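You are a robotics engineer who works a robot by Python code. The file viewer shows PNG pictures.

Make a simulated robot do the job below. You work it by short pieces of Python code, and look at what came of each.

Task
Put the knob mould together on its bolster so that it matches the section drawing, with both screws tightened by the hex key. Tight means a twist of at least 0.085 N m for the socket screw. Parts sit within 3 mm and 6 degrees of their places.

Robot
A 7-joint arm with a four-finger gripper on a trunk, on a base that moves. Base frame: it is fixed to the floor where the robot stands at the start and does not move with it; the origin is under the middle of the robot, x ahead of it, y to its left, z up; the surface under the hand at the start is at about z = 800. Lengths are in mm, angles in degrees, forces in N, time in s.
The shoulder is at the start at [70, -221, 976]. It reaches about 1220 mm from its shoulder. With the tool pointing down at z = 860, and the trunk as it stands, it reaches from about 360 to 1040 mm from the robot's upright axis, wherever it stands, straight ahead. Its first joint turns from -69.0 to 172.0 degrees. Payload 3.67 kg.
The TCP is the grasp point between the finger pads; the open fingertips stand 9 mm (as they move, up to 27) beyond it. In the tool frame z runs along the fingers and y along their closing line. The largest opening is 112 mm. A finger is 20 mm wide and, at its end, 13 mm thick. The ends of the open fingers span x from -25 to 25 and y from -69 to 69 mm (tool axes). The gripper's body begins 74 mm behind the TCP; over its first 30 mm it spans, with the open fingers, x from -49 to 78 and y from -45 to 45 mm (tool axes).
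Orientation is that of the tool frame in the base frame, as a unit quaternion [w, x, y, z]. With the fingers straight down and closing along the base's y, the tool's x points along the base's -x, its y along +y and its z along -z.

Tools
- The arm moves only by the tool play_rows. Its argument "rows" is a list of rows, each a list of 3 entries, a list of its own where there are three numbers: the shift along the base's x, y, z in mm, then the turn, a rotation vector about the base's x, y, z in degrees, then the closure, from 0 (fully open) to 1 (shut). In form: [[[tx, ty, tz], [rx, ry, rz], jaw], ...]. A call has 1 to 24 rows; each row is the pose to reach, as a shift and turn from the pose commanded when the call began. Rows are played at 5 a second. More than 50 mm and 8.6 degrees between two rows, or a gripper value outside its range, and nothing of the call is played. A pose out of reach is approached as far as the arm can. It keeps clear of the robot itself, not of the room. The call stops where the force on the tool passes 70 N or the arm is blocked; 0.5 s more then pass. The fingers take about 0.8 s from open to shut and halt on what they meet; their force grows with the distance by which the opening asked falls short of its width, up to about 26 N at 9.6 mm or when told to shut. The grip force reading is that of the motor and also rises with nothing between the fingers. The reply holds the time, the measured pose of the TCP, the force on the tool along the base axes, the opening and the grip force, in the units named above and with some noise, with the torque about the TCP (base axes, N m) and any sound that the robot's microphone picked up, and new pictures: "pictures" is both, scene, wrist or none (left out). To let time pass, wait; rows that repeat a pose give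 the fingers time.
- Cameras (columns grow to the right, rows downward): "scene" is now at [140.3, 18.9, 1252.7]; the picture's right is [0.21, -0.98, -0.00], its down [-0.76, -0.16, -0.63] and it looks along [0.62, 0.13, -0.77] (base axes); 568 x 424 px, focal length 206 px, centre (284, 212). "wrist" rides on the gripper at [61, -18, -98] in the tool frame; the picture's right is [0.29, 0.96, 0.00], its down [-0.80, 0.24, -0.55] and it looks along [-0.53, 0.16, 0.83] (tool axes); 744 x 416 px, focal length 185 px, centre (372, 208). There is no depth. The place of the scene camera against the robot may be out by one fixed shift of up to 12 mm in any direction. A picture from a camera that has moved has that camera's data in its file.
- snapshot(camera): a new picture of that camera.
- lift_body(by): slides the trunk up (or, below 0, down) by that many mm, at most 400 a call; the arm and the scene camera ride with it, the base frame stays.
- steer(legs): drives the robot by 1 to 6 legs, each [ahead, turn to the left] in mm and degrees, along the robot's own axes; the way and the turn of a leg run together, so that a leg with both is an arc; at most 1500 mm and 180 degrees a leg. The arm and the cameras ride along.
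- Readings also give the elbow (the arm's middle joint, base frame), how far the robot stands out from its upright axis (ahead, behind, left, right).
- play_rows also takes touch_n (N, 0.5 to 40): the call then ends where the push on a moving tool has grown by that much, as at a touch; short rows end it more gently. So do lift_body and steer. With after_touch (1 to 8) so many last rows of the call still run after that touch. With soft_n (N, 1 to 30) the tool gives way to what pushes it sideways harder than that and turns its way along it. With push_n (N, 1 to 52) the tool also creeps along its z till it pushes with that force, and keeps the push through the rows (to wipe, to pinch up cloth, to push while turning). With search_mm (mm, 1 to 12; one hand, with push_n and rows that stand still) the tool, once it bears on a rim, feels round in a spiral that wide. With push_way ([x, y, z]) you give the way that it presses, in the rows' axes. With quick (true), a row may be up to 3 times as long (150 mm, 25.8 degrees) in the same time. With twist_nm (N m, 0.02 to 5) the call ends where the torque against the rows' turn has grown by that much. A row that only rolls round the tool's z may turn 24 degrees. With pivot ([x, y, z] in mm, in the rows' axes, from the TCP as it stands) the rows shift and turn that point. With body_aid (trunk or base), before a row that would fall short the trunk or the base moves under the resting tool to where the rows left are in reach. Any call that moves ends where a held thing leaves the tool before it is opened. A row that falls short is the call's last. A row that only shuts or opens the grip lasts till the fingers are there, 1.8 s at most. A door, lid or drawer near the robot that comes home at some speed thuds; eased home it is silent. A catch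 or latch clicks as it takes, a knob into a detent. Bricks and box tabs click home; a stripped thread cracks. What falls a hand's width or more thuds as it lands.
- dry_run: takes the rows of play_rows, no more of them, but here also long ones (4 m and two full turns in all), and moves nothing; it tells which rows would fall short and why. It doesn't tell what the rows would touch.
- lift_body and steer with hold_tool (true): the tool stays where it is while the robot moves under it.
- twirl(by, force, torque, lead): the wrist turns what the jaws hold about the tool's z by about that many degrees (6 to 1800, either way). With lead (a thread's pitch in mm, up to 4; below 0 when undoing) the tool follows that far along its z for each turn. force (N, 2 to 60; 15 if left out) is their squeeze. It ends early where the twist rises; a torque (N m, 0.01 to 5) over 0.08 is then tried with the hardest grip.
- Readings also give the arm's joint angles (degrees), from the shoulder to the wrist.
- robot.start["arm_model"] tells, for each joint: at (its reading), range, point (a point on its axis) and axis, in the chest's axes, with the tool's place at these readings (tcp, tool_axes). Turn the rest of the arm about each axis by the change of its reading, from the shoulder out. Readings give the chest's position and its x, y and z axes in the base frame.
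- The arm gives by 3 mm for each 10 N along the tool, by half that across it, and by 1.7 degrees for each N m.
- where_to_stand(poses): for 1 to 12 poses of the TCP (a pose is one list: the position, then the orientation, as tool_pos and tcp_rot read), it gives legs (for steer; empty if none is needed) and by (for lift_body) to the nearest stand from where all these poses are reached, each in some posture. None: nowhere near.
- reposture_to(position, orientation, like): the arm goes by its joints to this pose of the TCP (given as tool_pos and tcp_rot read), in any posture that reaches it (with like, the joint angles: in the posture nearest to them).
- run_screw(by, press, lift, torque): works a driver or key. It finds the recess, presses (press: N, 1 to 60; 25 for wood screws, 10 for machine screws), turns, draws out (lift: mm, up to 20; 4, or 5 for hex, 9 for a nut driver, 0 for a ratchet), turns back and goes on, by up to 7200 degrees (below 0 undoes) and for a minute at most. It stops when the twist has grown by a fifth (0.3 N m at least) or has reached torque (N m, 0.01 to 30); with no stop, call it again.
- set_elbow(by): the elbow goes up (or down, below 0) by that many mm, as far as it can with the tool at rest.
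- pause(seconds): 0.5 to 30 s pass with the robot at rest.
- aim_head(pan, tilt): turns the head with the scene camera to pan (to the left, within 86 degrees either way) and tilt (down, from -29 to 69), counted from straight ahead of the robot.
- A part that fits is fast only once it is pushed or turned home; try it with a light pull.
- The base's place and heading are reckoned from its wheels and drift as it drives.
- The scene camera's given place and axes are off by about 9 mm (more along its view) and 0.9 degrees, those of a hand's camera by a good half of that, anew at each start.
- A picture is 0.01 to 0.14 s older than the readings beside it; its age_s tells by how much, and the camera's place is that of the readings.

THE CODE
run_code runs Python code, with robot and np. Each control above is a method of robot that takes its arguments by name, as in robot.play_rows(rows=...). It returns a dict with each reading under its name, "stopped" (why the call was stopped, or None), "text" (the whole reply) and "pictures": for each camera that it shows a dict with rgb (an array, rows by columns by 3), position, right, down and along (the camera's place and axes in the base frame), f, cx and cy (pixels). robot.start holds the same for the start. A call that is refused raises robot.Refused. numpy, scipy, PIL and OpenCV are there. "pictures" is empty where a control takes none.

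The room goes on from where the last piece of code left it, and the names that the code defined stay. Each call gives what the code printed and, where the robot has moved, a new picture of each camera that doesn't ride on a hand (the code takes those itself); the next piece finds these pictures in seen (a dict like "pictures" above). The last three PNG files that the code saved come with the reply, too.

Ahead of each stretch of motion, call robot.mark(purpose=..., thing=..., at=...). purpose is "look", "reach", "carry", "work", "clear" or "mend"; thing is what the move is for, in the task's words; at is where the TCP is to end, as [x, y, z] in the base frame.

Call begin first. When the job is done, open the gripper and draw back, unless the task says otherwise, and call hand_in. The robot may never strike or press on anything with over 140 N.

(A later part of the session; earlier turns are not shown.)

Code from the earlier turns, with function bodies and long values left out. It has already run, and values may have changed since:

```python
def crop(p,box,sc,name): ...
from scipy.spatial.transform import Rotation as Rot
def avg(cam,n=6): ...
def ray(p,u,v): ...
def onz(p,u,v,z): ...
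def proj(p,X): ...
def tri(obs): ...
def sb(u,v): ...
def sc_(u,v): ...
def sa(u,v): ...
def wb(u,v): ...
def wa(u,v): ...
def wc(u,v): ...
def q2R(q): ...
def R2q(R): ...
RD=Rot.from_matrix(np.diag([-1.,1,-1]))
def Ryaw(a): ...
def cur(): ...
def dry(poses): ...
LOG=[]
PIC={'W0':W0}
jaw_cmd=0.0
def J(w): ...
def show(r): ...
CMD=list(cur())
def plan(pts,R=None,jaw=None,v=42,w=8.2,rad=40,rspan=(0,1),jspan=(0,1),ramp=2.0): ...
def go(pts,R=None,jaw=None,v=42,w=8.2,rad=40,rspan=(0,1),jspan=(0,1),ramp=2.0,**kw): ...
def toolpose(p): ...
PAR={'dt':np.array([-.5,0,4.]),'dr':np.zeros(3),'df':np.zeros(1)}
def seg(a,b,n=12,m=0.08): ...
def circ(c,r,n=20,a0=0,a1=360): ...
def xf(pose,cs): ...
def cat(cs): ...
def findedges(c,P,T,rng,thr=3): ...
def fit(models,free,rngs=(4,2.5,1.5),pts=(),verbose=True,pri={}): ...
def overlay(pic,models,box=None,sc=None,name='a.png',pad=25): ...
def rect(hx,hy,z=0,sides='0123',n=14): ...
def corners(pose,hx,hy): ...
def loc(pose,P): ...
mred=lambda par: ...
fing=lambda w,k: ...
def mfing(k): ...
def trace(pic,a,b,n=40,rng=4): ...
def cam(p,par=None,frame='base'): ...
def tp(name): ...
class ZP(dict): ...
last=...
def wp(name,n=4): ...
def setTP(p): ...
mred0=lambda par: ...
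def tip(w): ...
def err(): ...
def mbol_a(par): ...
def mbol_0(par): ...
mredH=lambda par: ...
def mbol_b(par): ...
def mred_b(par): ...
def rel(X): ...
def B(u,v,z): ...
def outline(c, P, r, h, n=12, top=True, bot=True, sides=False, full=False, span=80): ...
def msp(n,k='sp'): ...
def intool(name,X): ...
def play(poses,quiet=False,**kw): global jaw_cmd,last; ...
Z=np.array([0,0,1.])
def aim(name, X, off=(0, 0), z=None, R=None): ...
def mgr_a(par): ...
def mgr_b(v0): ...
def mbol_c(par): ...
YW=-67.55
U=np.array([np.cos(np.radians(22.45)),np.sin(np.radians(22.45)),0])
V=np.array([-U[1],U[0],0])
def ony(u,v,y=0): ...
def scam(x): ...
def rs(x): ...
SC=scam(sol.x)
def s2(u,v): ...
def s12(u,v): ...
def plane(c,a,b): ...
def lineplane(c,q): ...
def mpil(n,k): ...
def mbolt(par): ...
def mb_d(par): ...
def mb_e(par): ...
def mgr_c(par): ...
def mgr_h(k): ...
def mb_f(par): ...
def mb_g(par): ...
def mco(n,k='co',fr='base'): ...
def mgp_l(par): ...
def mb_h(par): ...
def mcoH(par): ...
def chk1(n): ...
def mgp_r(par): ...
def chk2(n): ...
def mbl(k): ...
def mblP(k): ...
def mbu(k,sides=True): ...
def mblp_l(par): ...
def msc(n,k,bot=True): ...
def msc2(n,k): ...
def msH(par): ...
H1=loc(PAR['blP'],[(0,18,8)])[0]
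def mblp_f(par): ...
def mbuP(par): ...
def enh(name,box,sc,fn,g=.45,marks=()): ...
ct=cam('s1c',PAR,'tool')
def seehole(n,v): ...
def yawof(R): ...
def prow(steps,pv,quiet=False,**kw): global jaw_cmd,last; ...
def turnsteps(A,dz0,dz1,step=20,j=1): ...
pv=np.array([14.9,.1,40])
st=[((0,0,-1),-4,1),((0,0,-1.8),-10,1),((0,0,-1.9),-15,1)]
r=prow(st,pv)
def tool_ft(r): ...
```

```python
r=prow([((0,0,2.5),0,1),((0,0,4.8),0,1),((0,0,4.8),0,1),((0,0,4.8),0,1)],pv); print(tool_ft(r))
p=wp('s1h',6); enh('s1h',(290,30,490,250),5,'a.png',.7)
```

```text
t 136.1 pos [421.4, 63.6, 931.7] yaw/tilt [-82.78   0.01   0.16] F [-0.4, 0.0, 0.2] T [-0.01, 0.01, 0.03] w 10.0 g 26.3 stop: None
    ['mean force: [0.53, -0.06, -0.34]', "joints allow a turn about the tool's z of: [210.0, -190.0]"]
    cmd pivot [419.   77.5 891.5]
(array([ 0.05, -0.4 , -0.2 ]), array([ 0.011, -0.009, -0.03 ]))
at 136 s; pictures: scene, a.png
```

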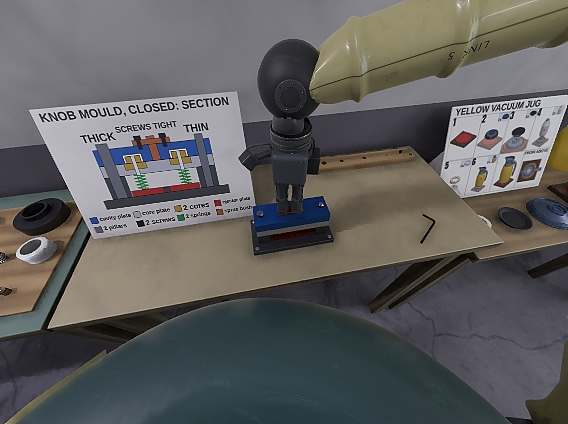

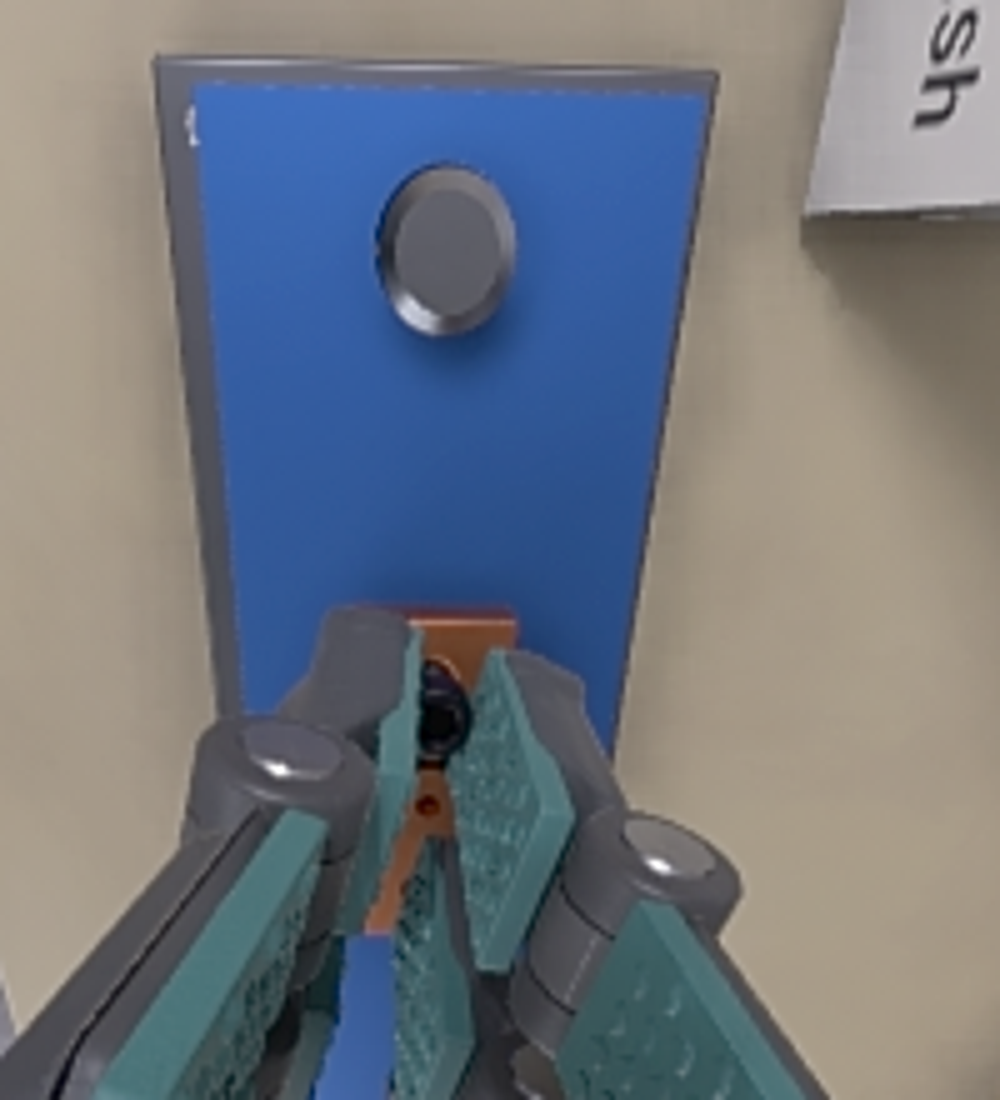

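```python
robot.mark(purpose='clear',thing='screw',at=(CMD[0]-1.2*Z).round(1).tolist())
r=prow([((0,0,-1.6),0,1),((0,0,-1.2),0,J(18))],pv)
p=wp('s1i',8)
def mloc(par):
    a,b=par['blS'][:2]
    return xf(par['blP'],[seg((-a,70,0),(-a,30,0),14),seg((-a,b,0),(a,b,0),12),circ((0,70,5.7),8,20)])+xf(par['buP'],[circ((0,0,3.6),1.7,8),seg((-2,26.8,-8),(11,26.8,-8),6)])
for n in('s1g','s1h','s1i'):
    PAR['e_'+n][:]=0
    fit([(n,'base',mloc)],{'e_'+n:[.8,.8,.8,.13,.13,.13]},rngs=(2,1.2),verbose=False); print(n,intool(n,loc(PAR['buP'],[(0,18,0)])[0]))
H1=loc(PAR['buP'],[(0,18,0)])[0];H2=loc(PAR['buP'],[(0,-18,0)])[0]
c=cam('s1i')
enh('s1i',(355,145,400,200),18,'a.png',.6,marks=[(proj(c,circ(H1+12*Z,5,24)[0]),(0,255,255)),(proj(c,circ(H1+6*Z,5,24)[0]),(255,255,0))])
```

```text
t 136.8 pos [422.6, 63.5, 930.2] yaw/tilt [-82.78   0.01   0.16] F [0.6, 0.9, 0.1] T [-0.06, 0.04, -0.03] w 17.9 g 0.1 stop: None
    ["joints allow a turn about the tool's z of: [210.0, -190.0]"]
    cmd pivot [419.   77.5 890.3]
s1g [14.80942926 -0.70362036 30.75240966]
s1h [15.13774404 -0.72135358 32.63392323]
s1i [15.50015935 -0.92083502 30.80075427]
at 137 s; pictures: scene, a.png
```

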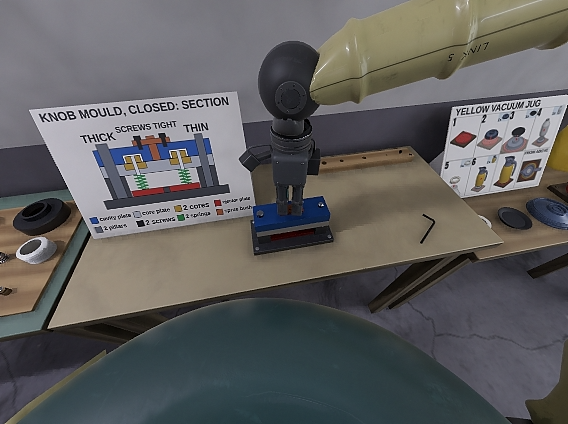

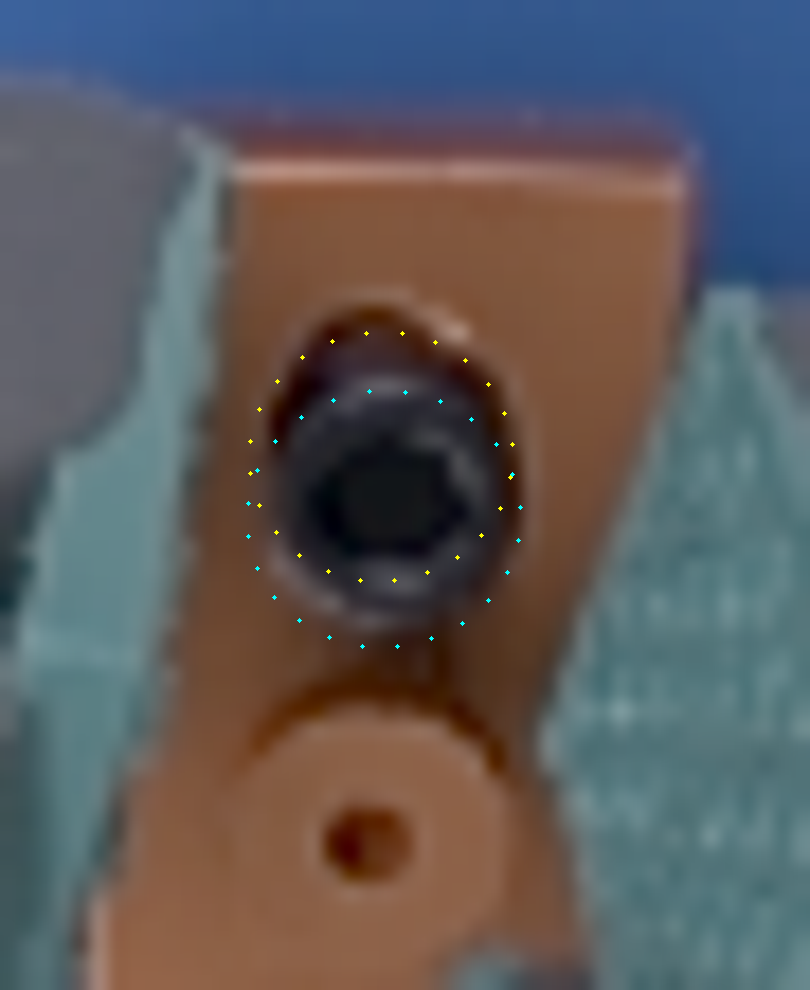

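```python
n1,d1=plane(SC,sb(1090,0)[1:],sb(1052,225)[1:]); n2,d2=plane(cam('c2a'),(1090/2.2,560/2.2),(1510/2.2,910/2.2))
E=[rel(np.linalg.solve([n1,n2,Z],[d1,d2,z])) for z in(750,850,950)]; print(E)
o_,d_=ray(SC,452,106); print('top corner',rel(o_+d_*(d2-n2@o_)/(n2@d_)))
print('bolt',rel(onz(cam('p2a'),280+174/4,70+872/4,823)),rel(PAR['s2']))
```

```text
[array([ 110.98646175, -537.4129401 ,  750.        ]), array([ 173.92095807, -540.27504045,  850.        ]), array([ 236.85545439, -543.1371408 ,  950.        ])]
top corner [ 244.56159344 -543.65902365  961.55653144]
bolt [ 212.33289475 -459.4968291   823.        ] [ 228.41728423 -430.56143709  824.89327676]
at 137 s; pictures: none, as the robot has not moved
```

```python
p0=CMD[0].copy(); t=PAR['s2']-14.5*V; t[2]=872
robot.mark(purpose='reach',thing='screw',at=[t[0],t[1],853])
r=go([[p0[0],p0[1],968],t+55*Z,t],Ryaw(YW),J(22),rad=[22,35],rspan=(.1,.8),jspan=(.3,.5),ramp=2.5)
p=wp('s2a',6)
PAR['rh']=np.array([783.6,-204.2,821.5]);PAR['rhS']=np.array([3.3])
mrh=lambda par:[circ(par['rh'],par['rhS'][0],14)]
M=[msc('s2a','s2'),('s2a','base',mrh)]
fit(M,{'e_s2a':[.8,.8,.6,.1,.1,.1],'rh':[.5,.5,1],'rhS':1},rngs=(4,2,1.2)); overlay('s2a',M); print(intool('s2a',PAR['s2']),PIC['s2a']['TP'][0]+PAR['e_s2a'][:3]-CMD[0])
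```

```text
t 141.2 pos [809.5, -264.6, 873.1] yaw/tilt [-67.82  -0.16   0.03] F [-0.1, 0.2, 0.0] T [0.01, 0.01, 0.0] w 20.8 g 0.0 stop: None
    ["joints allow a turn about the tool's z of: [270.0, -100.0]"]
    cmd [ 808.  -263.8  872. ]
e_s2a [-0.39  0.18 -0.25  0.    0.    0.  ] +- [0.16 0.16 0.5  0.1  0.1  0.1 ]
rh [ 783.44 -203.88  821.53] +- [0.17 0.2  0.98]
rhS [3.45] +- [0.06]
rms [('s2a', 20, 0.09), ('s2a', 14, 0.17)]
[15.44833386 -0.93095916 47.50331493] [ 1.07085358 -0.58496992  0.3991306 ]
at 141 s; pictures: scene, a.png
```

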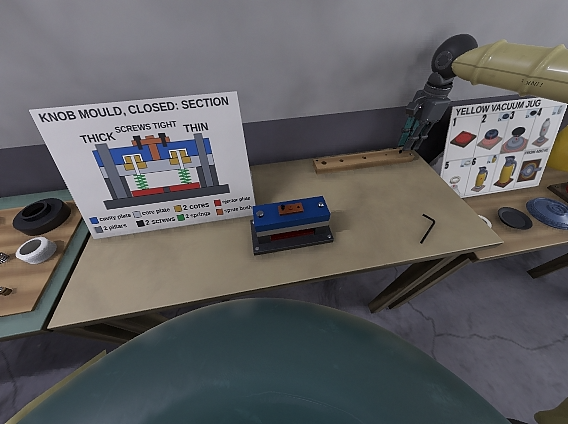

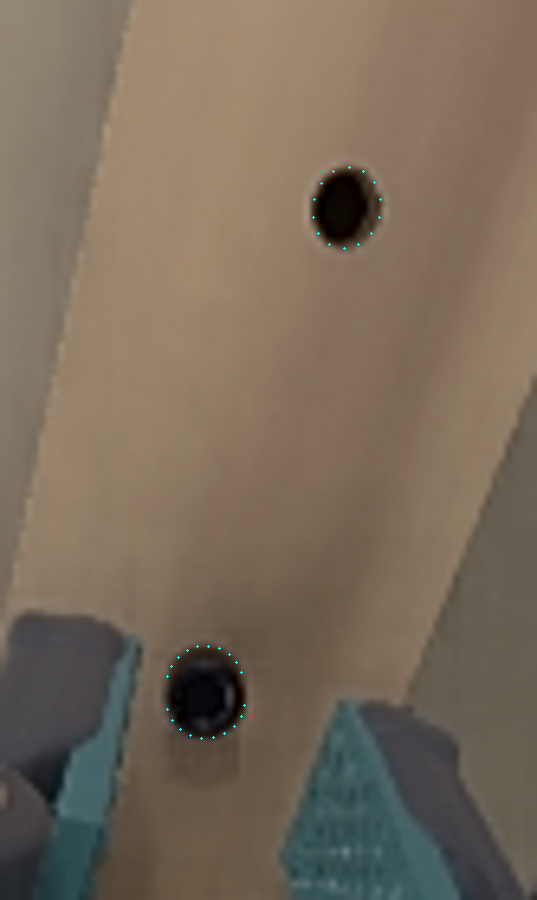

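```python
t=aim('s2a',PAR['s2'],(15,0),853)
r=play(plan([t],None,J(17),v=10,ramp=1.5)+[(t,CMD[1],1.0)])
p=wp('s2b'); assert 8.5<r['grip_width']<11
t=H2-15*V+[-.8,-.3,0]; t[2]=945; p0=CMD[0].copy()
robot.mark(purpose='carry',thing='screw',at=[t[0],t[1],931])
r=go([[p0[0],p0[1],940],t+24*Z,t],None,rad=[55,22],ramp=2.5)
p=wp('s2c',8)
def mloc2(par):
    a,b=par['blS'][:2]
    return xf(par['blP'],[seg((-a,70,0),(-a,0,0),14),seg((a,70,0),(a,0,0),14),circ((0,70,5.7),8,20)])+xf(par['buP'],[circ((0,0,3.6),1.7,8),seg((-12,26.8,0),(12,26.8,0),6)])
M=[('s2c','base',mloc2)]; fit(M,{'e_s2c':[.8,.8,.8,.13,.13,.13]},rngs=(3,2,1.2)); overlay('s2c',M,box=(300,0,480,220),name='b.png')
print(intool('s2c',H2),PIC['s2c']['TP'][0]+PAR['e_s2c'][:3]-CMD[0])
zt=PIC['s2b']['TP'][0][2]-831; print(zt)
enh('s2c',(362,150,396,186),26,'a.png',marks=[(proj(ct,circ((14.9,.2,zt),5,24)[0]),(0,255,255)),(proj(ct,circ((14.9,.2,zt+6),5,10,-90,90)[0]),(255,255,0)),(proj(ct,circ((14.9,.2,zt+20),3,10,-90,90)[0]),(0,255,0))])
```

```text
t 142.8 pos [807.4, -262.7, 853.6] yaw/tilt [-67.82  -0.13   0.19] F [-0.8, -0.2, -1.0] T [0.0, 0.01, 0.0] w 9.9 g 26.0 stop: None
    ["joints allow a turn about the tool's z of: [270.0, -100.0]"]
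    cmd [ 807.1 -263.7  853. ]
t 146.4 pos [438.3, 32.4, 946.7] yaw/tilt [-67.83   0.03   0.16] F [-0.5, 0.4, -0.2] T [0.05, -0.01, 0.01] w 9.9 g 25.6 stop: None
    ["joints allow a turn about the tool's z of: [230.0, -170.0]"]
    cmd [438.5  30.1 945. ]
e_s2c [ 1.11 -0.34  0.1   0.08  0.01 -0.04] +- [0.15 0.13 0.23 0.12 0.12 0.07]
rms [('s2c', 54, 0.4)]
[14.12651386 -1.04015471 48.719015  ] [1.36432963 1.33334066 1.8618709 ]
22.231568911913882
at 146 s; pictures: scene, b.png, a.png
```

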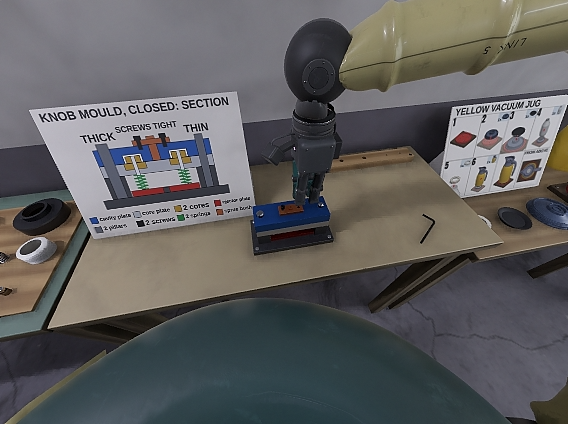

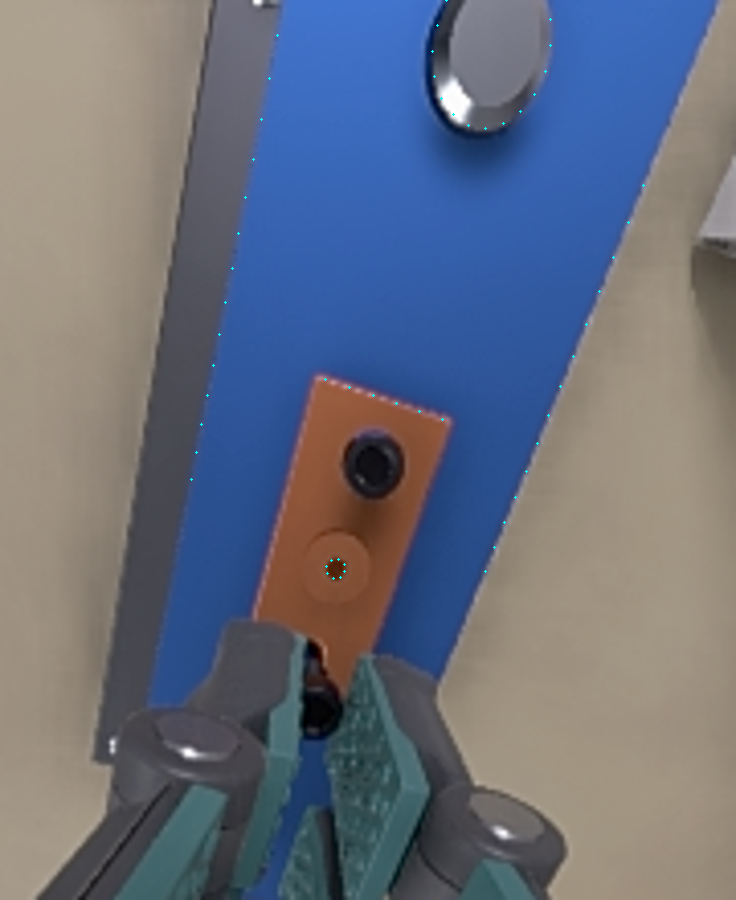

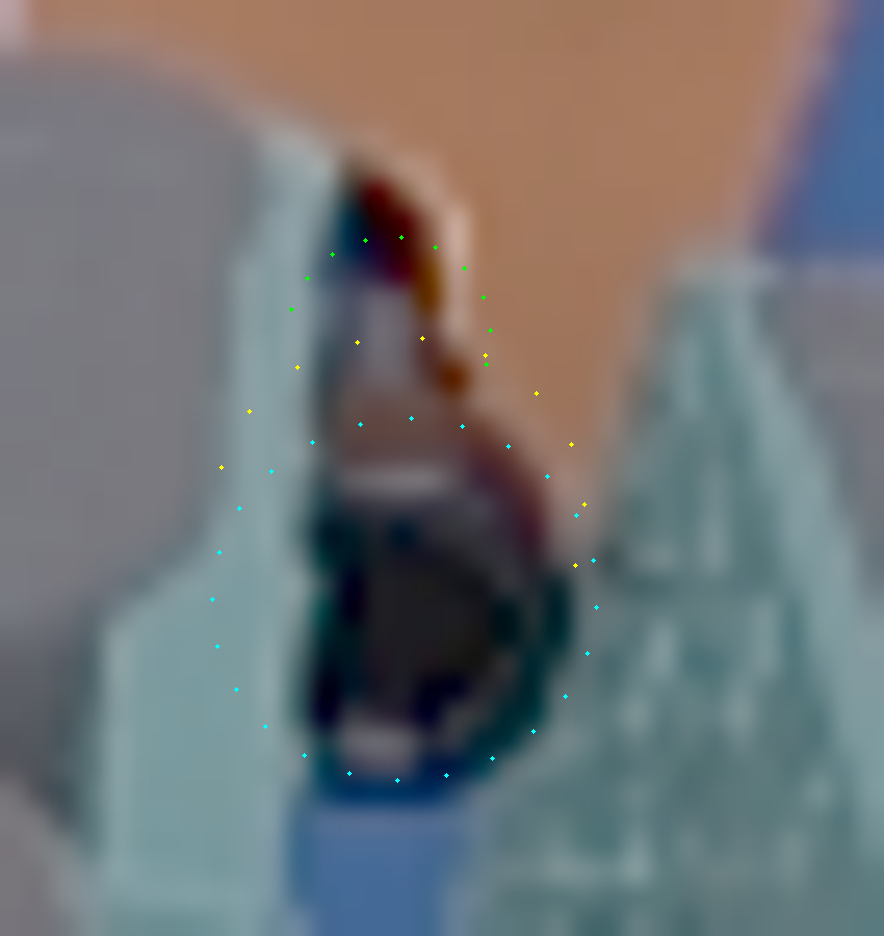

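```python
def see2(n):
    wp(n,6); fit([(n,'base',mloc2)],{'e_'+n:[.8,.8,.8,.13,.13,.13]},rngs=(3,2,1.2),verbose=False)
    o=intool(n,H2); print('hole in tool',o.round(2),'track',(PIC[n]['TP'][0]+PAR['e_'+n][:3]-CMD[0]).round(2)); return o
t=CMD[0]-.7*U-3.5*Z
r=play([(t,CMD[1],1)],quiet=True); o=see2('s2d')
d=o-[14.05,-.1,0]; assert np.abs(d[:2]).max()<1.3
t=CMD[0]+CMD[1].apply([d[0],d[1],0])*.7
r=go([t-1*Z,[t[0],t[1],929]],v=2.5,ramp=1,rad=.5,touch_n=4); print(tool_ft(r))
o=see2('s2e'); enh('s2e',(335,100,435,200),10,'a.png',.6)
```

```text
hole in tool [14.57 -1.24 45.06] track [2.4  1.32 1.71]
t 149.1 pos [438.5, 30.6, 931.1] yaw/tilt [-67.83   0.03   0.16] F [0.0, 1.5, -0.5] T [0.02, 0.02, 0.01] w 9.9 g 25.5 stop: stopped in row 7: the force on the tool changed by as much as was asked; the commanded pose now lies on the row's line, as far along as the tool got
    ["joints allow a turn about the tool's z of: [230.0, -170.0]", "stopped in row 7: the force on the tool changed by as much as was asked; the commanded pose now lies on the row's line, as far along as the tool got"]
    cmd [437.   29.8 931.1]
(array([1.39, 0.57, 0.5 ]), array([ 0.011,  0.026, -0.01 ]))
hole in tool [14.34 -0.29 31.74] track [ 2.25  1.16 -1.2 ]
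at 149 s; pictures: scene, a.png
```

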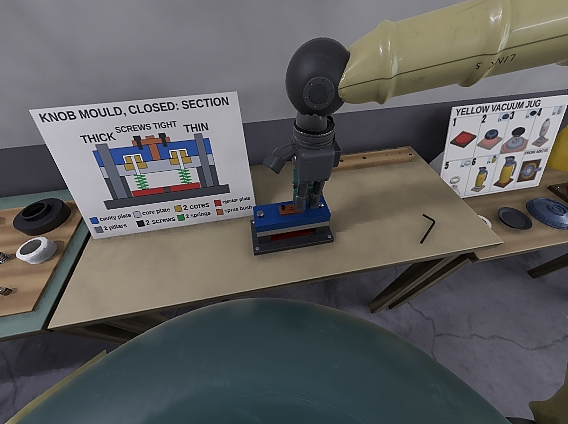

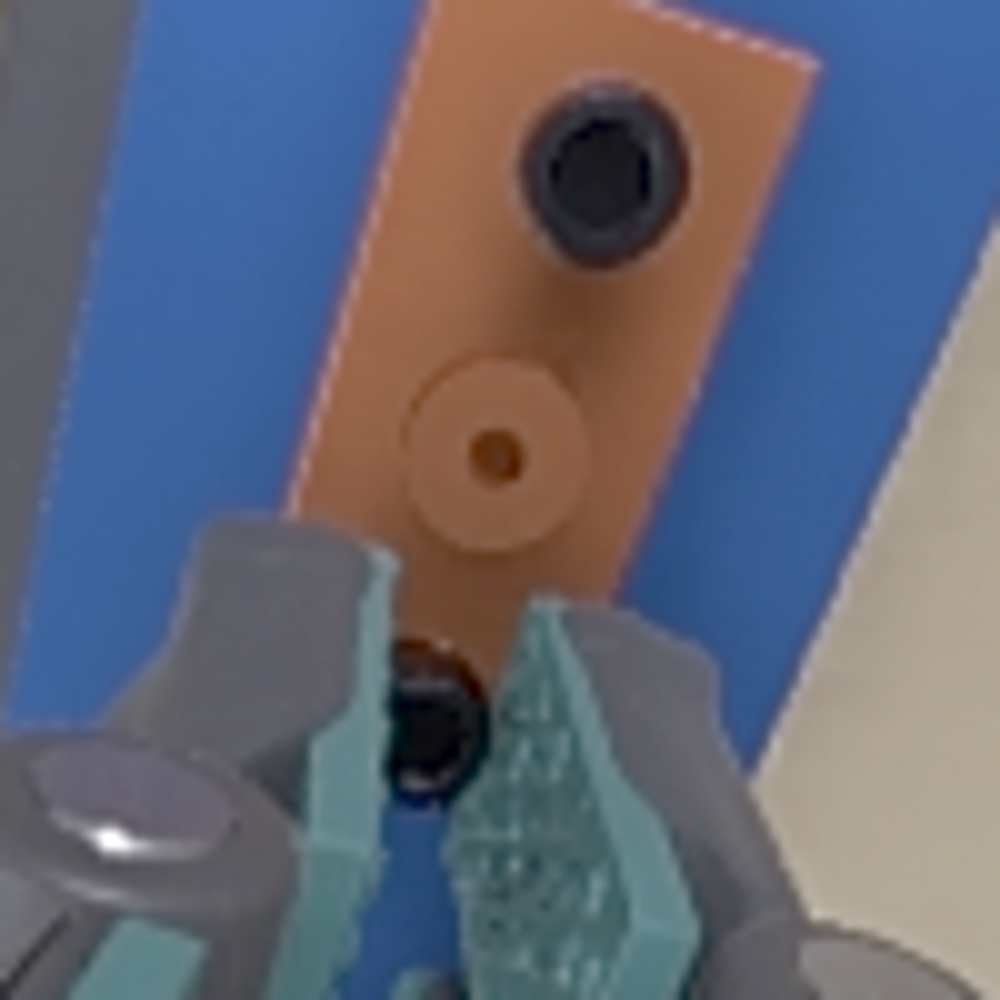

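```python
def rod(c,a,b,r,n=10,m=.08,sides=(-1,1)):
    a,b=np.array(a,float),np.array(b,float); nn=np.cross(b-a,c['position']-a); nn/=np.linalg.norm(nn)
    return [seg(a+s*r*nn,b+s*r*nn,n,m) for s in sides]
def cap(c,a,d,r):
    # far rim of a rod's end at a, pointing along d
    a=np.array(a,float); d=np.array(d,float); w=a-c['position']; s=np.cross(d,w); s/=np.linalg.norm(s); q=np.cross(s,d)*(-1 if w@d>0 else 1)
    return [seg(a+q*r*.9-s*r*.4,a+q*r*.9+s*r*.4,3,0)]
PAR['key']=np.array([535,-311,800.5,-31.]);PAR['keyS']=np.array([89,31,2.7])
def keypts(k,S):
    e=np.array([np.cos(np.radians(k[3])),np.sin(np.radians(k[3])),0]); f=np.array([-e[1],e[0],0]); return k[:3],k[:3]-e*S[0],k[:3]+f*S[1],e,f
def mkey(n,lo=8,hi=None,tipvis=True,short=True):
    def g(par):
        C,T,S,e,f=keypts(par['key'],par['keyS']); c=cam(n); r=par['keyS'][2]
        return rod(c,C-lo*e,T if hi is None else C-hi*e,r)+(rod(c,C+7*f,S,r,6)+cap(c,S,f,r) if short else [])+(cap(c,T,-e,r) if tipvis else [])
    return (n,'base',g)
MK=[mkey('c2a',hi=38,tipvis=False),mkey('c2b',hi=30,tipvis=False),mkey('c1a',hi=65,tipvis=False),mkey('W0')]
fit(MK,{'key':[4,4,.5,3],'keyS':[3,3,.3],**{'e_'+k:[.6,.6,.6,.1,.1,.1] for k in('c2a','c2b','c1a')}},rngs=(2.5,1.5,1.2)); overlay('c2b',MK); overlay('W0',MK,name='b.png')
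C,T,S,e,f=keypts(PAR['key'],PAR['keyS']); print(C,T,S,rel(C),rel(T))
```

```text
key [ 535.66 -313.29  802.22  -32.63] +- [0.21 0.32 0.26 0.14]
keyS [90.6  32.35  2.63] +- [0.4  0.16 0.02]
e_c2a [ 1.33 -0.69  0.18 -0.03  0.   -0.  ] +- [0.28 0.38 0.51 0.1  0.1  0.09]
e_c2b [ 2.43 -1.37  1.14  0.04 -0.07 -0.07] +- [0.28 0.38 0.52 0.1  0.1  0.09]
e_c1a [ 0.85  0.16  0.18 -0.01 -0.06  0.01] +- [0.39 0.45 0.39 0.09 0.09 0.09]
rms [('c2a', 27, 0.34), ('c2b', 33, 0.57), ('c1a', 35, 0.2), ('W0', 38, 0.32)]
[ 535.65671868 -313.29109705  802.21867262] [ 459.35500022 -264.43226629  802.21867262] [ 553.10082967 -286.0490279   802.21867262] [ -42.2029231  -386.76318395  802.21867262] [ -94.05046003 -312.45995054  802.21867262]
at 149 s; pictures: a.png, b.png
```

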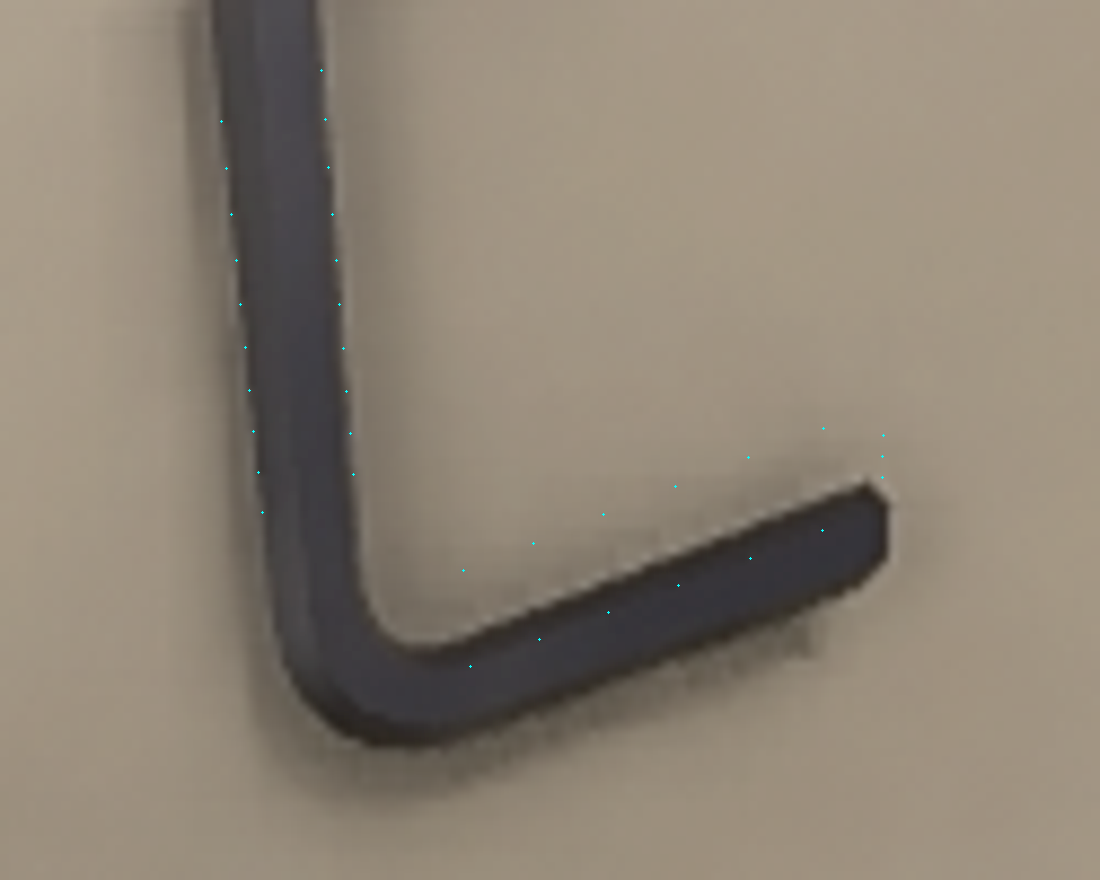

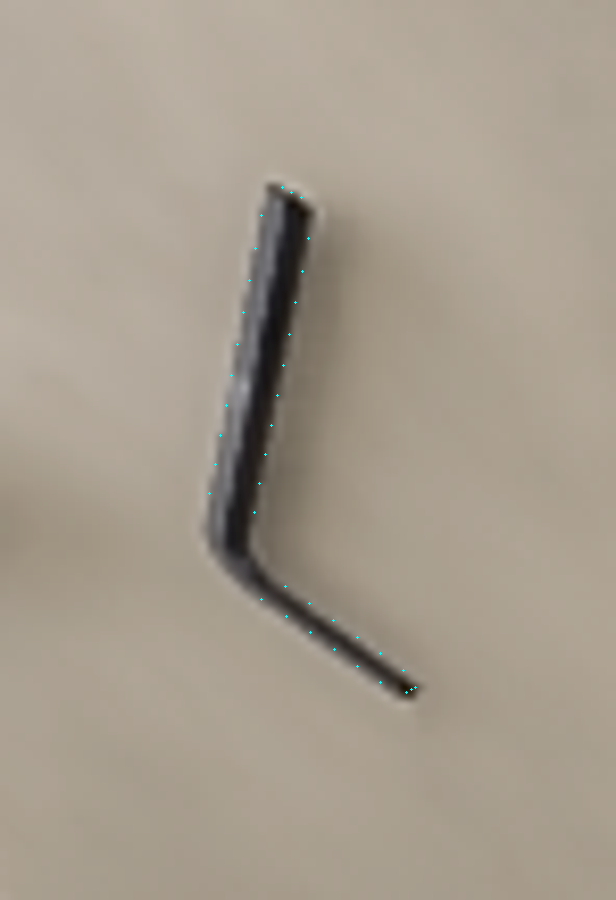

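```python
RH=Rot.from_matrix(np.stack([Z,-V,U],1))
G=C-35*e; hole=PAR['rh'].copy(); hp=hole-24*U; 
seq=[(CMD[0]+40*Z,Ryaw(-90)),([G[0],G[1],900],Ryaw(-180)),([G[0],G[1],825],Ryaw(-212.6)),([G[0],G[1],900],Ryaw(-212.6)),([hp[0],hp[1],910],RH),([hp[0],hp[1],866],RH),(np.r_[hp[:2]-30*U[:2],880],RH),([hole[0],hole[1],950],Ryaw(-247.4)),([hole[0],hole[1],890],Ryaw(-247.4))]
print(dry(seq))
```

```text
every row is in reach
at 149 s; pictures: scene
```

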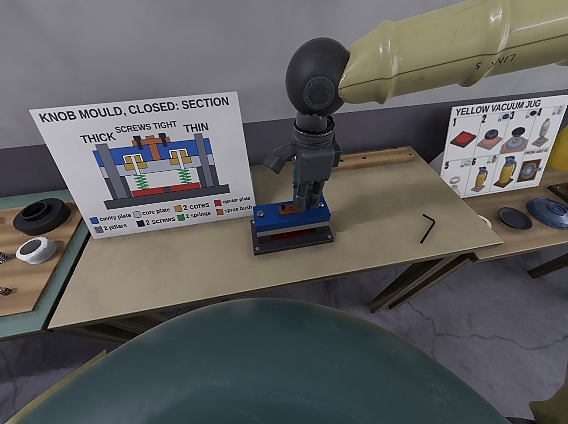

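```python
p0=CMD[0].copy()
robot.mark(purpose='clear',thing='screw',at=[p0[0],p0[1],960])
r=play([(p0+.7*Z,CMD[1],J(19))],quiet=True)
wp('s2f',8)
t=np.r_[G[:2],842]
robot.mark(purpose='reach',thing='hex key',at=[t[0],t[1],825])
r=go([[p0[0],p0[1],972],t+80*Z,t],Ryaw(-212.6),J(19),rad=[22,45],rspan=(.08,.95),ramp=1.5)
print(r['elbow'],r['joint angles'])
p=wp('ka',6); crop(p,(270,60,470,270),5,'b.png')
enh('s2f',(335,100,435,200),10,'c.png',.6)
MK=[mkey('ka',hi=50,tipvis=False)]
fit(MK,{'key':[4,4,.3,3]},rngs=(4,2.5,1.5,1.2),pri={'key':[535,-314,800.5,-32.6]}); overlay('ka',MK)
```

```text
t 154.4 pos [506.7, -294.2, 842.9] yaw/tilt [147.12   0.19   0.17] F [0.0, 0.3, 0.0] T [-0.01, 0.03, 0.0] w 18.7 g 0.0 stop: None
    ["joints allow a turn about the tool's z of: [80.0, -260.0]"]
    cmd [ 506.2 -294.4  842. ]
[236.9, -680.0, 1156.7] [143.3, 64.8, 42.0, 135.0, 106.3, 77.8, 92.1]
key [ 535.78 -313.05  800.94  -32.04] +- [0.13 0.07 0.28 0.22]
rms [('ka', 34, 0.34)]
at 154 s; pictures: scene, b.png, c.png, a.png
```

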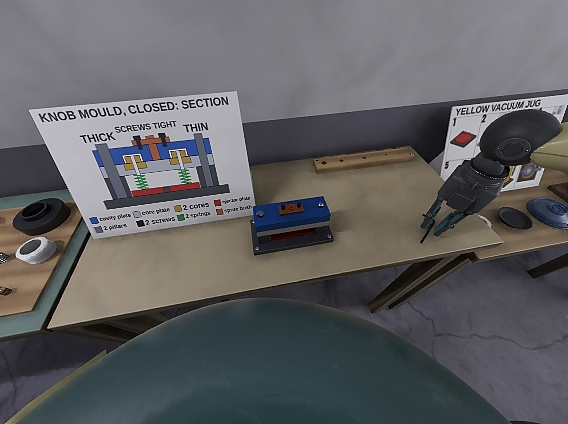

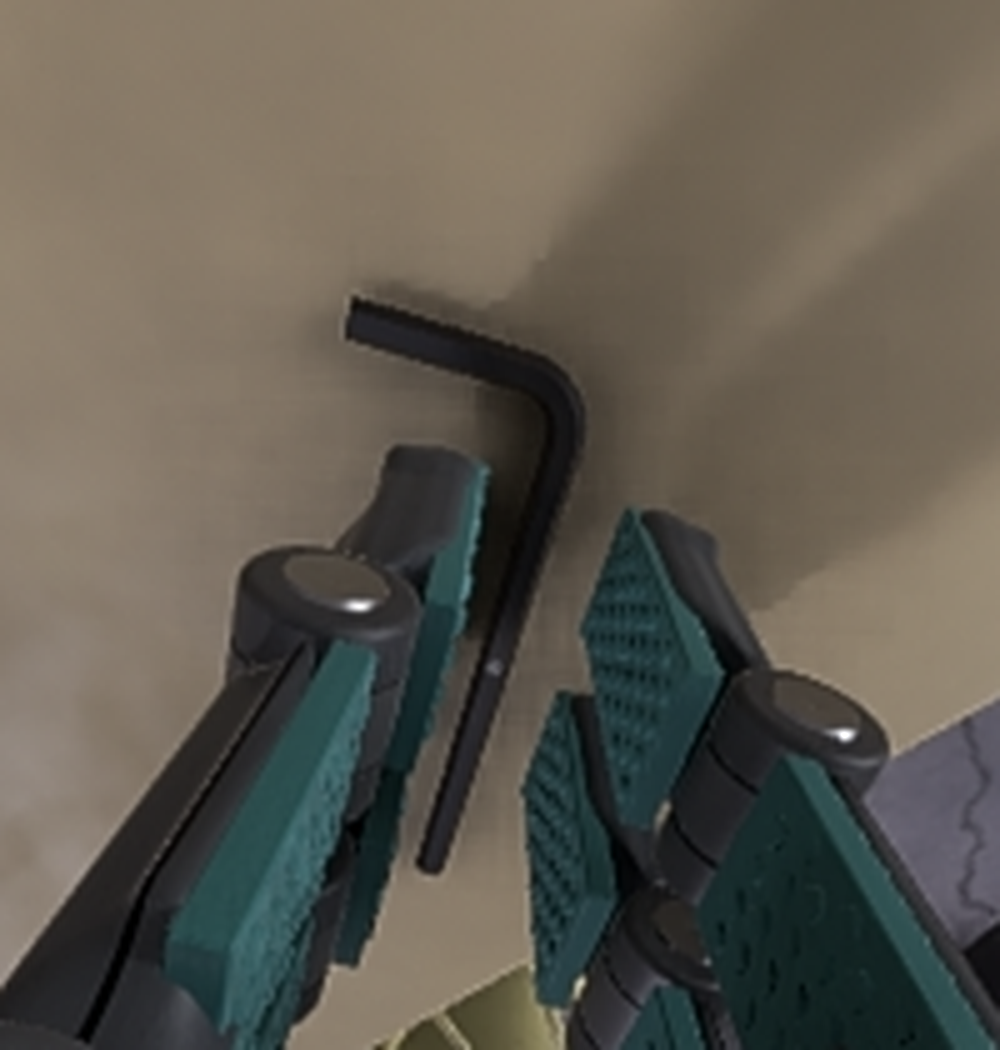

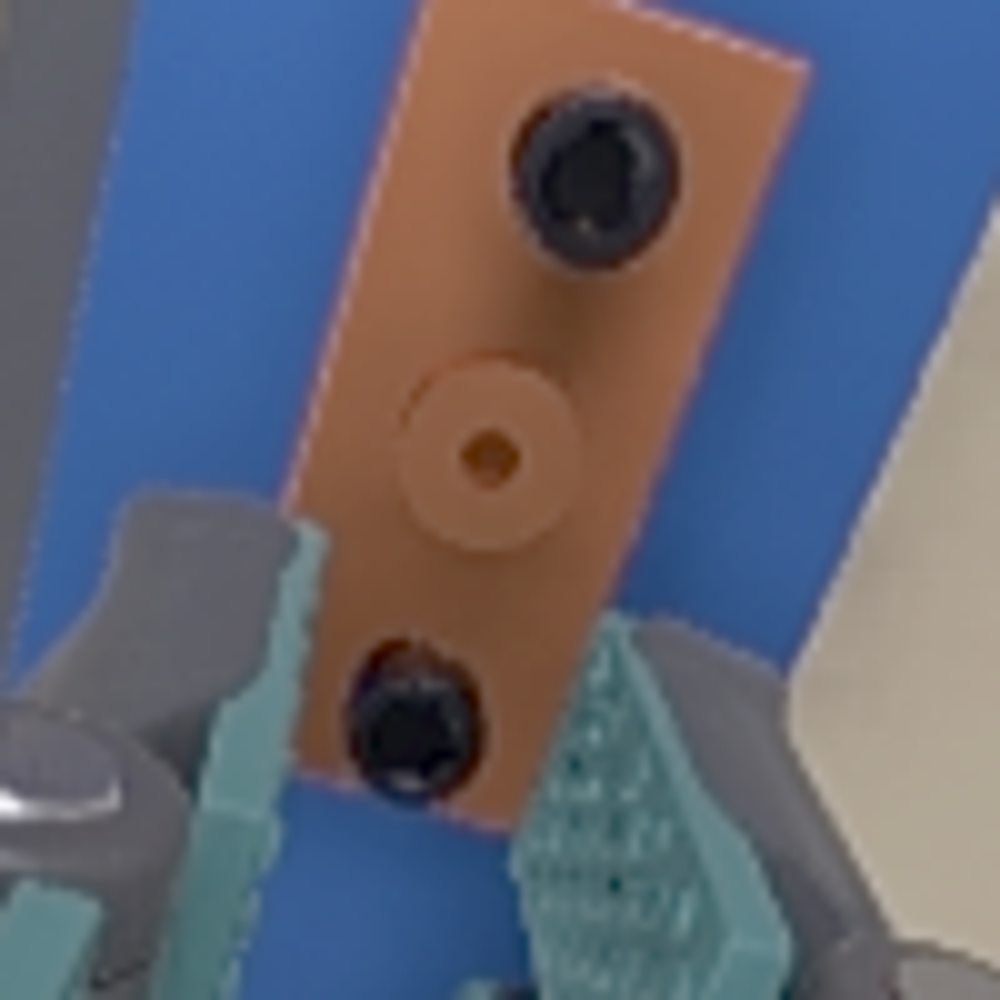

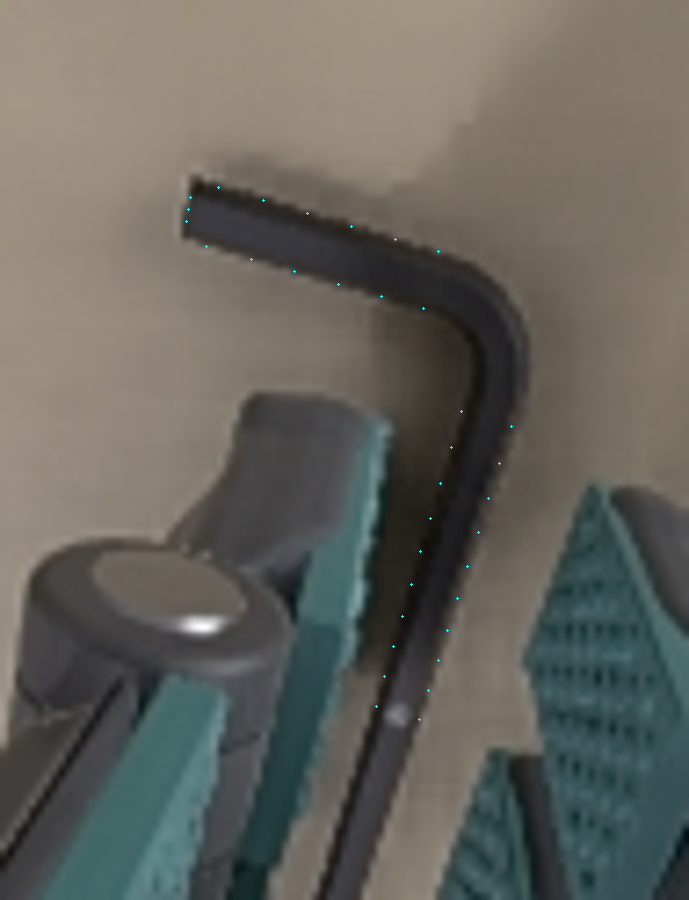

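```python
MK=[mkey('ka')]
fit(MK,{'key':[4,4,.3,3],'keyS':[3,2,.3]},rngs=(2.5,1.5,1.2)); KEY0=PAR['key'].copy()
C,T,S,e,f=keypts(PAR['key'],PAR['keyS']); G=C-34.5*e; RK=Ryaw(PAR['key'][3]+180+.2)
t=aim('ka',G,(0,0),824.3); print(t)
r=go([t],RK,J(13),v=4,ramp=1.5,rspan=(0,.4),jspan=(0,.3),touch_n=6)
```

```text
key [ 535.36 -313.3   800.96  -32.71] +- [0.14 0.09 0.3  0.14]
keyS [92.38 33.09  2.77] +- [0.31 0.19 0.04]
rms [('ka', 38, 0.19)]
[ 505.5981791 -295.2288282  824.3      ]
t 156.2 pos [506.9, -292.7, 827.4] yaw/tilt [147.23  -0.03   0.11] F [0.3, -1.3, 1.3] T [-0.07, -0.03, 0.0] w 13.1 g 0.2 stop: stopped in row 6: the force on the tool changed by as much as was asked; the commanded pose now lies on the row's line, as far along as the tool got
    ["joints allow a turn about the tool's z of: [80.0, -260.0]", "stopped in row 6: the force on the tool changed by as much as was asked; the commanded pose now lies on the row's line, as far along as the tool got"]
    cmd [ 505.7 -295.1  827.5]
at 156 s; pictures: scene
```

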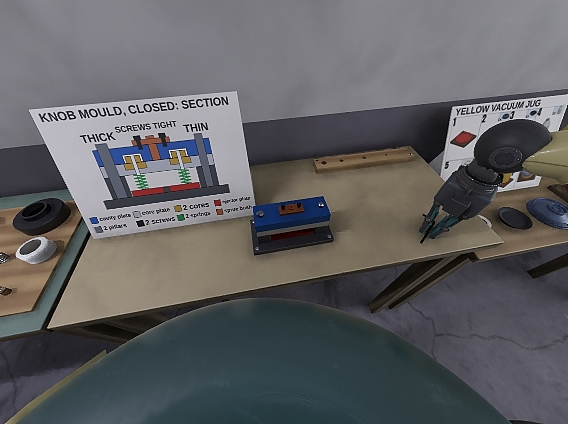

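```python
p=wp('kb',6); enh('kb',(310,100,440,260),7,'a.png',.6)
fit([mkey('kb',hi=30,tipvis=False)],{'e_kb':[1,1,.7,.1,.1,.1]},rngs=(3,2,1.2)); print(intool('kb',C),intool('kb',T))
```

```text
e_kb [-0.49 -0.51 -0.24 -0.    0.01 -0.02] +- [0.1  0.09 0.37 0.1  0.1  0.1 ]
rms [('kb', 24, 0.21)]
[35.29122959  0.58010156 25.73799606] [-57.08386079   0.60094021  25.80666169]
at 156 s; pictures: a.png
```

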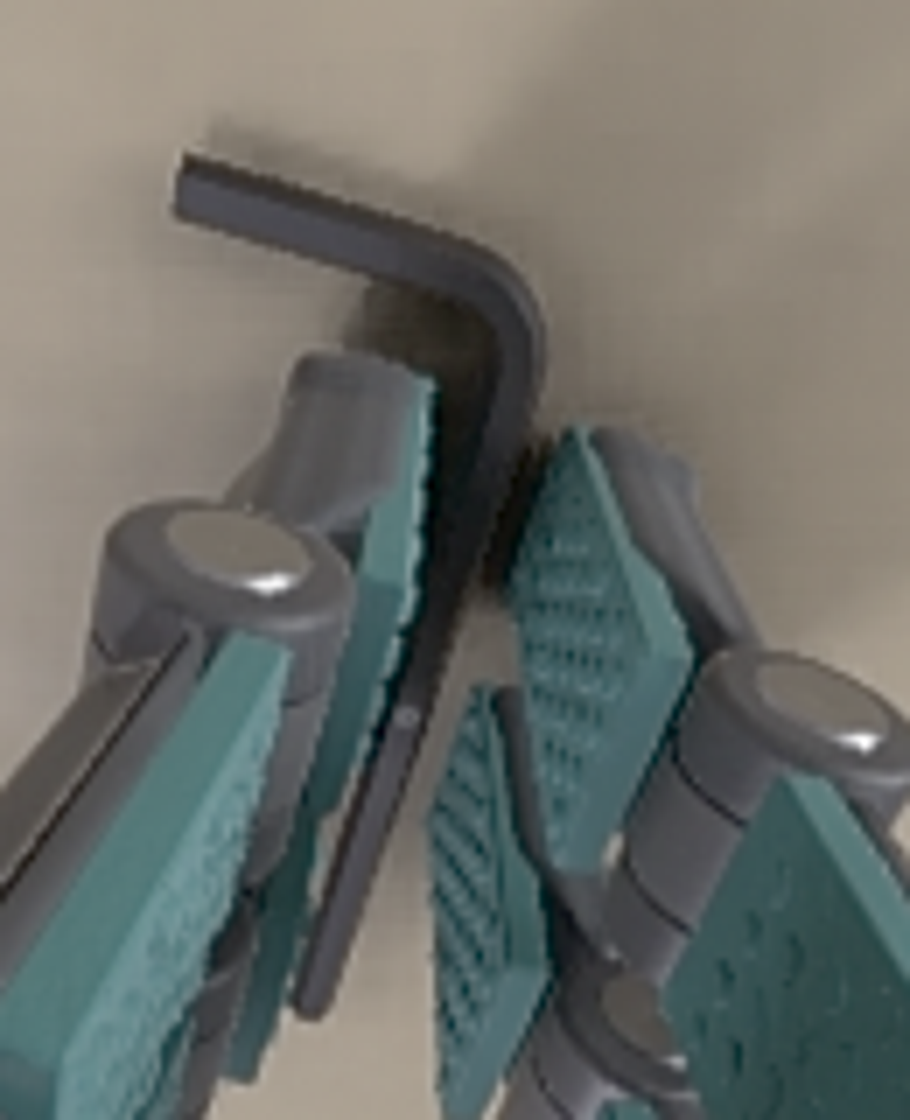

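```python
t=CMD[0]-2.0*Z
r=play([(t,CMD[1],J(13)),(t-.4*Z,CMD[1],1.0)]); print(tool_ft(r))
p=wp('kc',6); enh('kc',(310,100,440,260),7,'a.png',.6); KPICK=(CMD[0].copy(),CMD[1])
```

```text
t 156.8 pos [506.6, -293.2, 827.0] yaw/tilt [147.23  -0.11  -0.03] F [-0.8, -0.6, 5.6] T [-0.03, 0.04, -0.02] w 6.4 g 25.6 stop: None
    ["joints allow a turn about the tool's z of: [80.0, -260.0]"]
    cmd [ 505.7 -295.1  825.1]
(array([-0.34,  0.93, -5.6 ]), array([-0.047, -0.017,  0.02 ]))
at 157 s; pictures: scene, a.png
```

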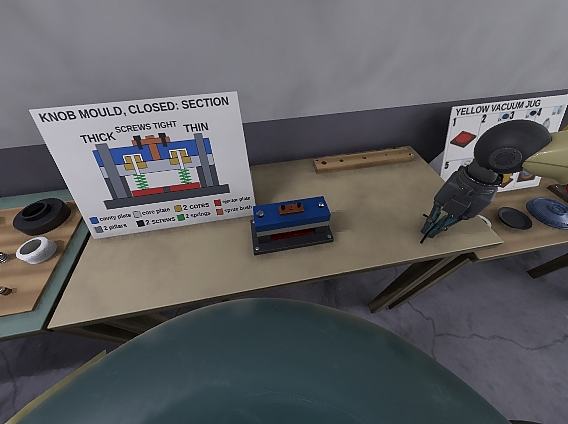

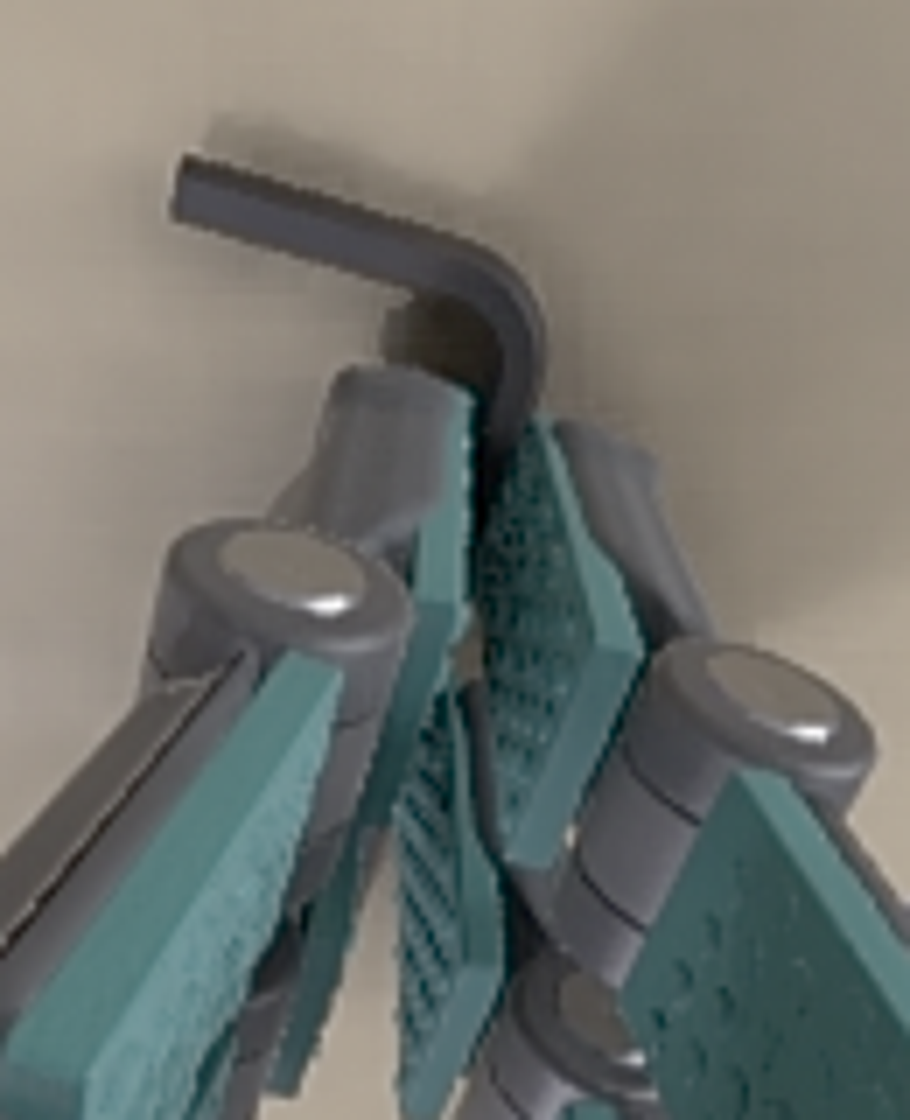

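```python
hole=PAR['rh'].copy(); hp=hole-25.3*U
robot.mark(purpose='carry',thing='hex key',at=[hp[0],hp[1],868])
p0=CMD[0].copy(); t=np.r_[hp[:2]-[.7,.3],895]
ps=plan([[p0[0],p0[1],890],t+15*Z,t],RH,1.0,rad=[45,14],rspan=(.08,.95),w=7.5,ramp=2.5)
r=play(ps[:1]); assert r['grip_width']>4
r=play(ps[1:]); print(r['elbow'],r['joint angles'])
p=wp('kd',6); enh('kd',(150,40,600,330),3,'a.png',.7)
print((q2R(r['tcp_rot'])*RH.inv()).as_rotvec(degrees=True))
```

```text
t 157.6 pos [506.2, -295.1, 831.6] yaw/tilt [147.23  -0.03   0.11] F [0.6, 0.1, 0.0] T [-0.01, -0.02, 0.02] w 0.0 g 20.7 stop: stopped in row 1: the held thing left the tool; the commanded pose is now the measured one
    ["joints allow a turn about the tool's z of: [80.0, -260.0]", 'stopped in row 1: the held thing left the tool; the commanded pose is now the measured one']
    cmd [ 505.7 -295.1  831.6]
Traceback (most recent call last):
  File "code85", line 6, in <module>
    r=play(ps[:1]); assert r['grip_width']>4
                           ^^^^^^^^^^^^^^^^^
AssertionError
at 158 s; pictures: scene
```

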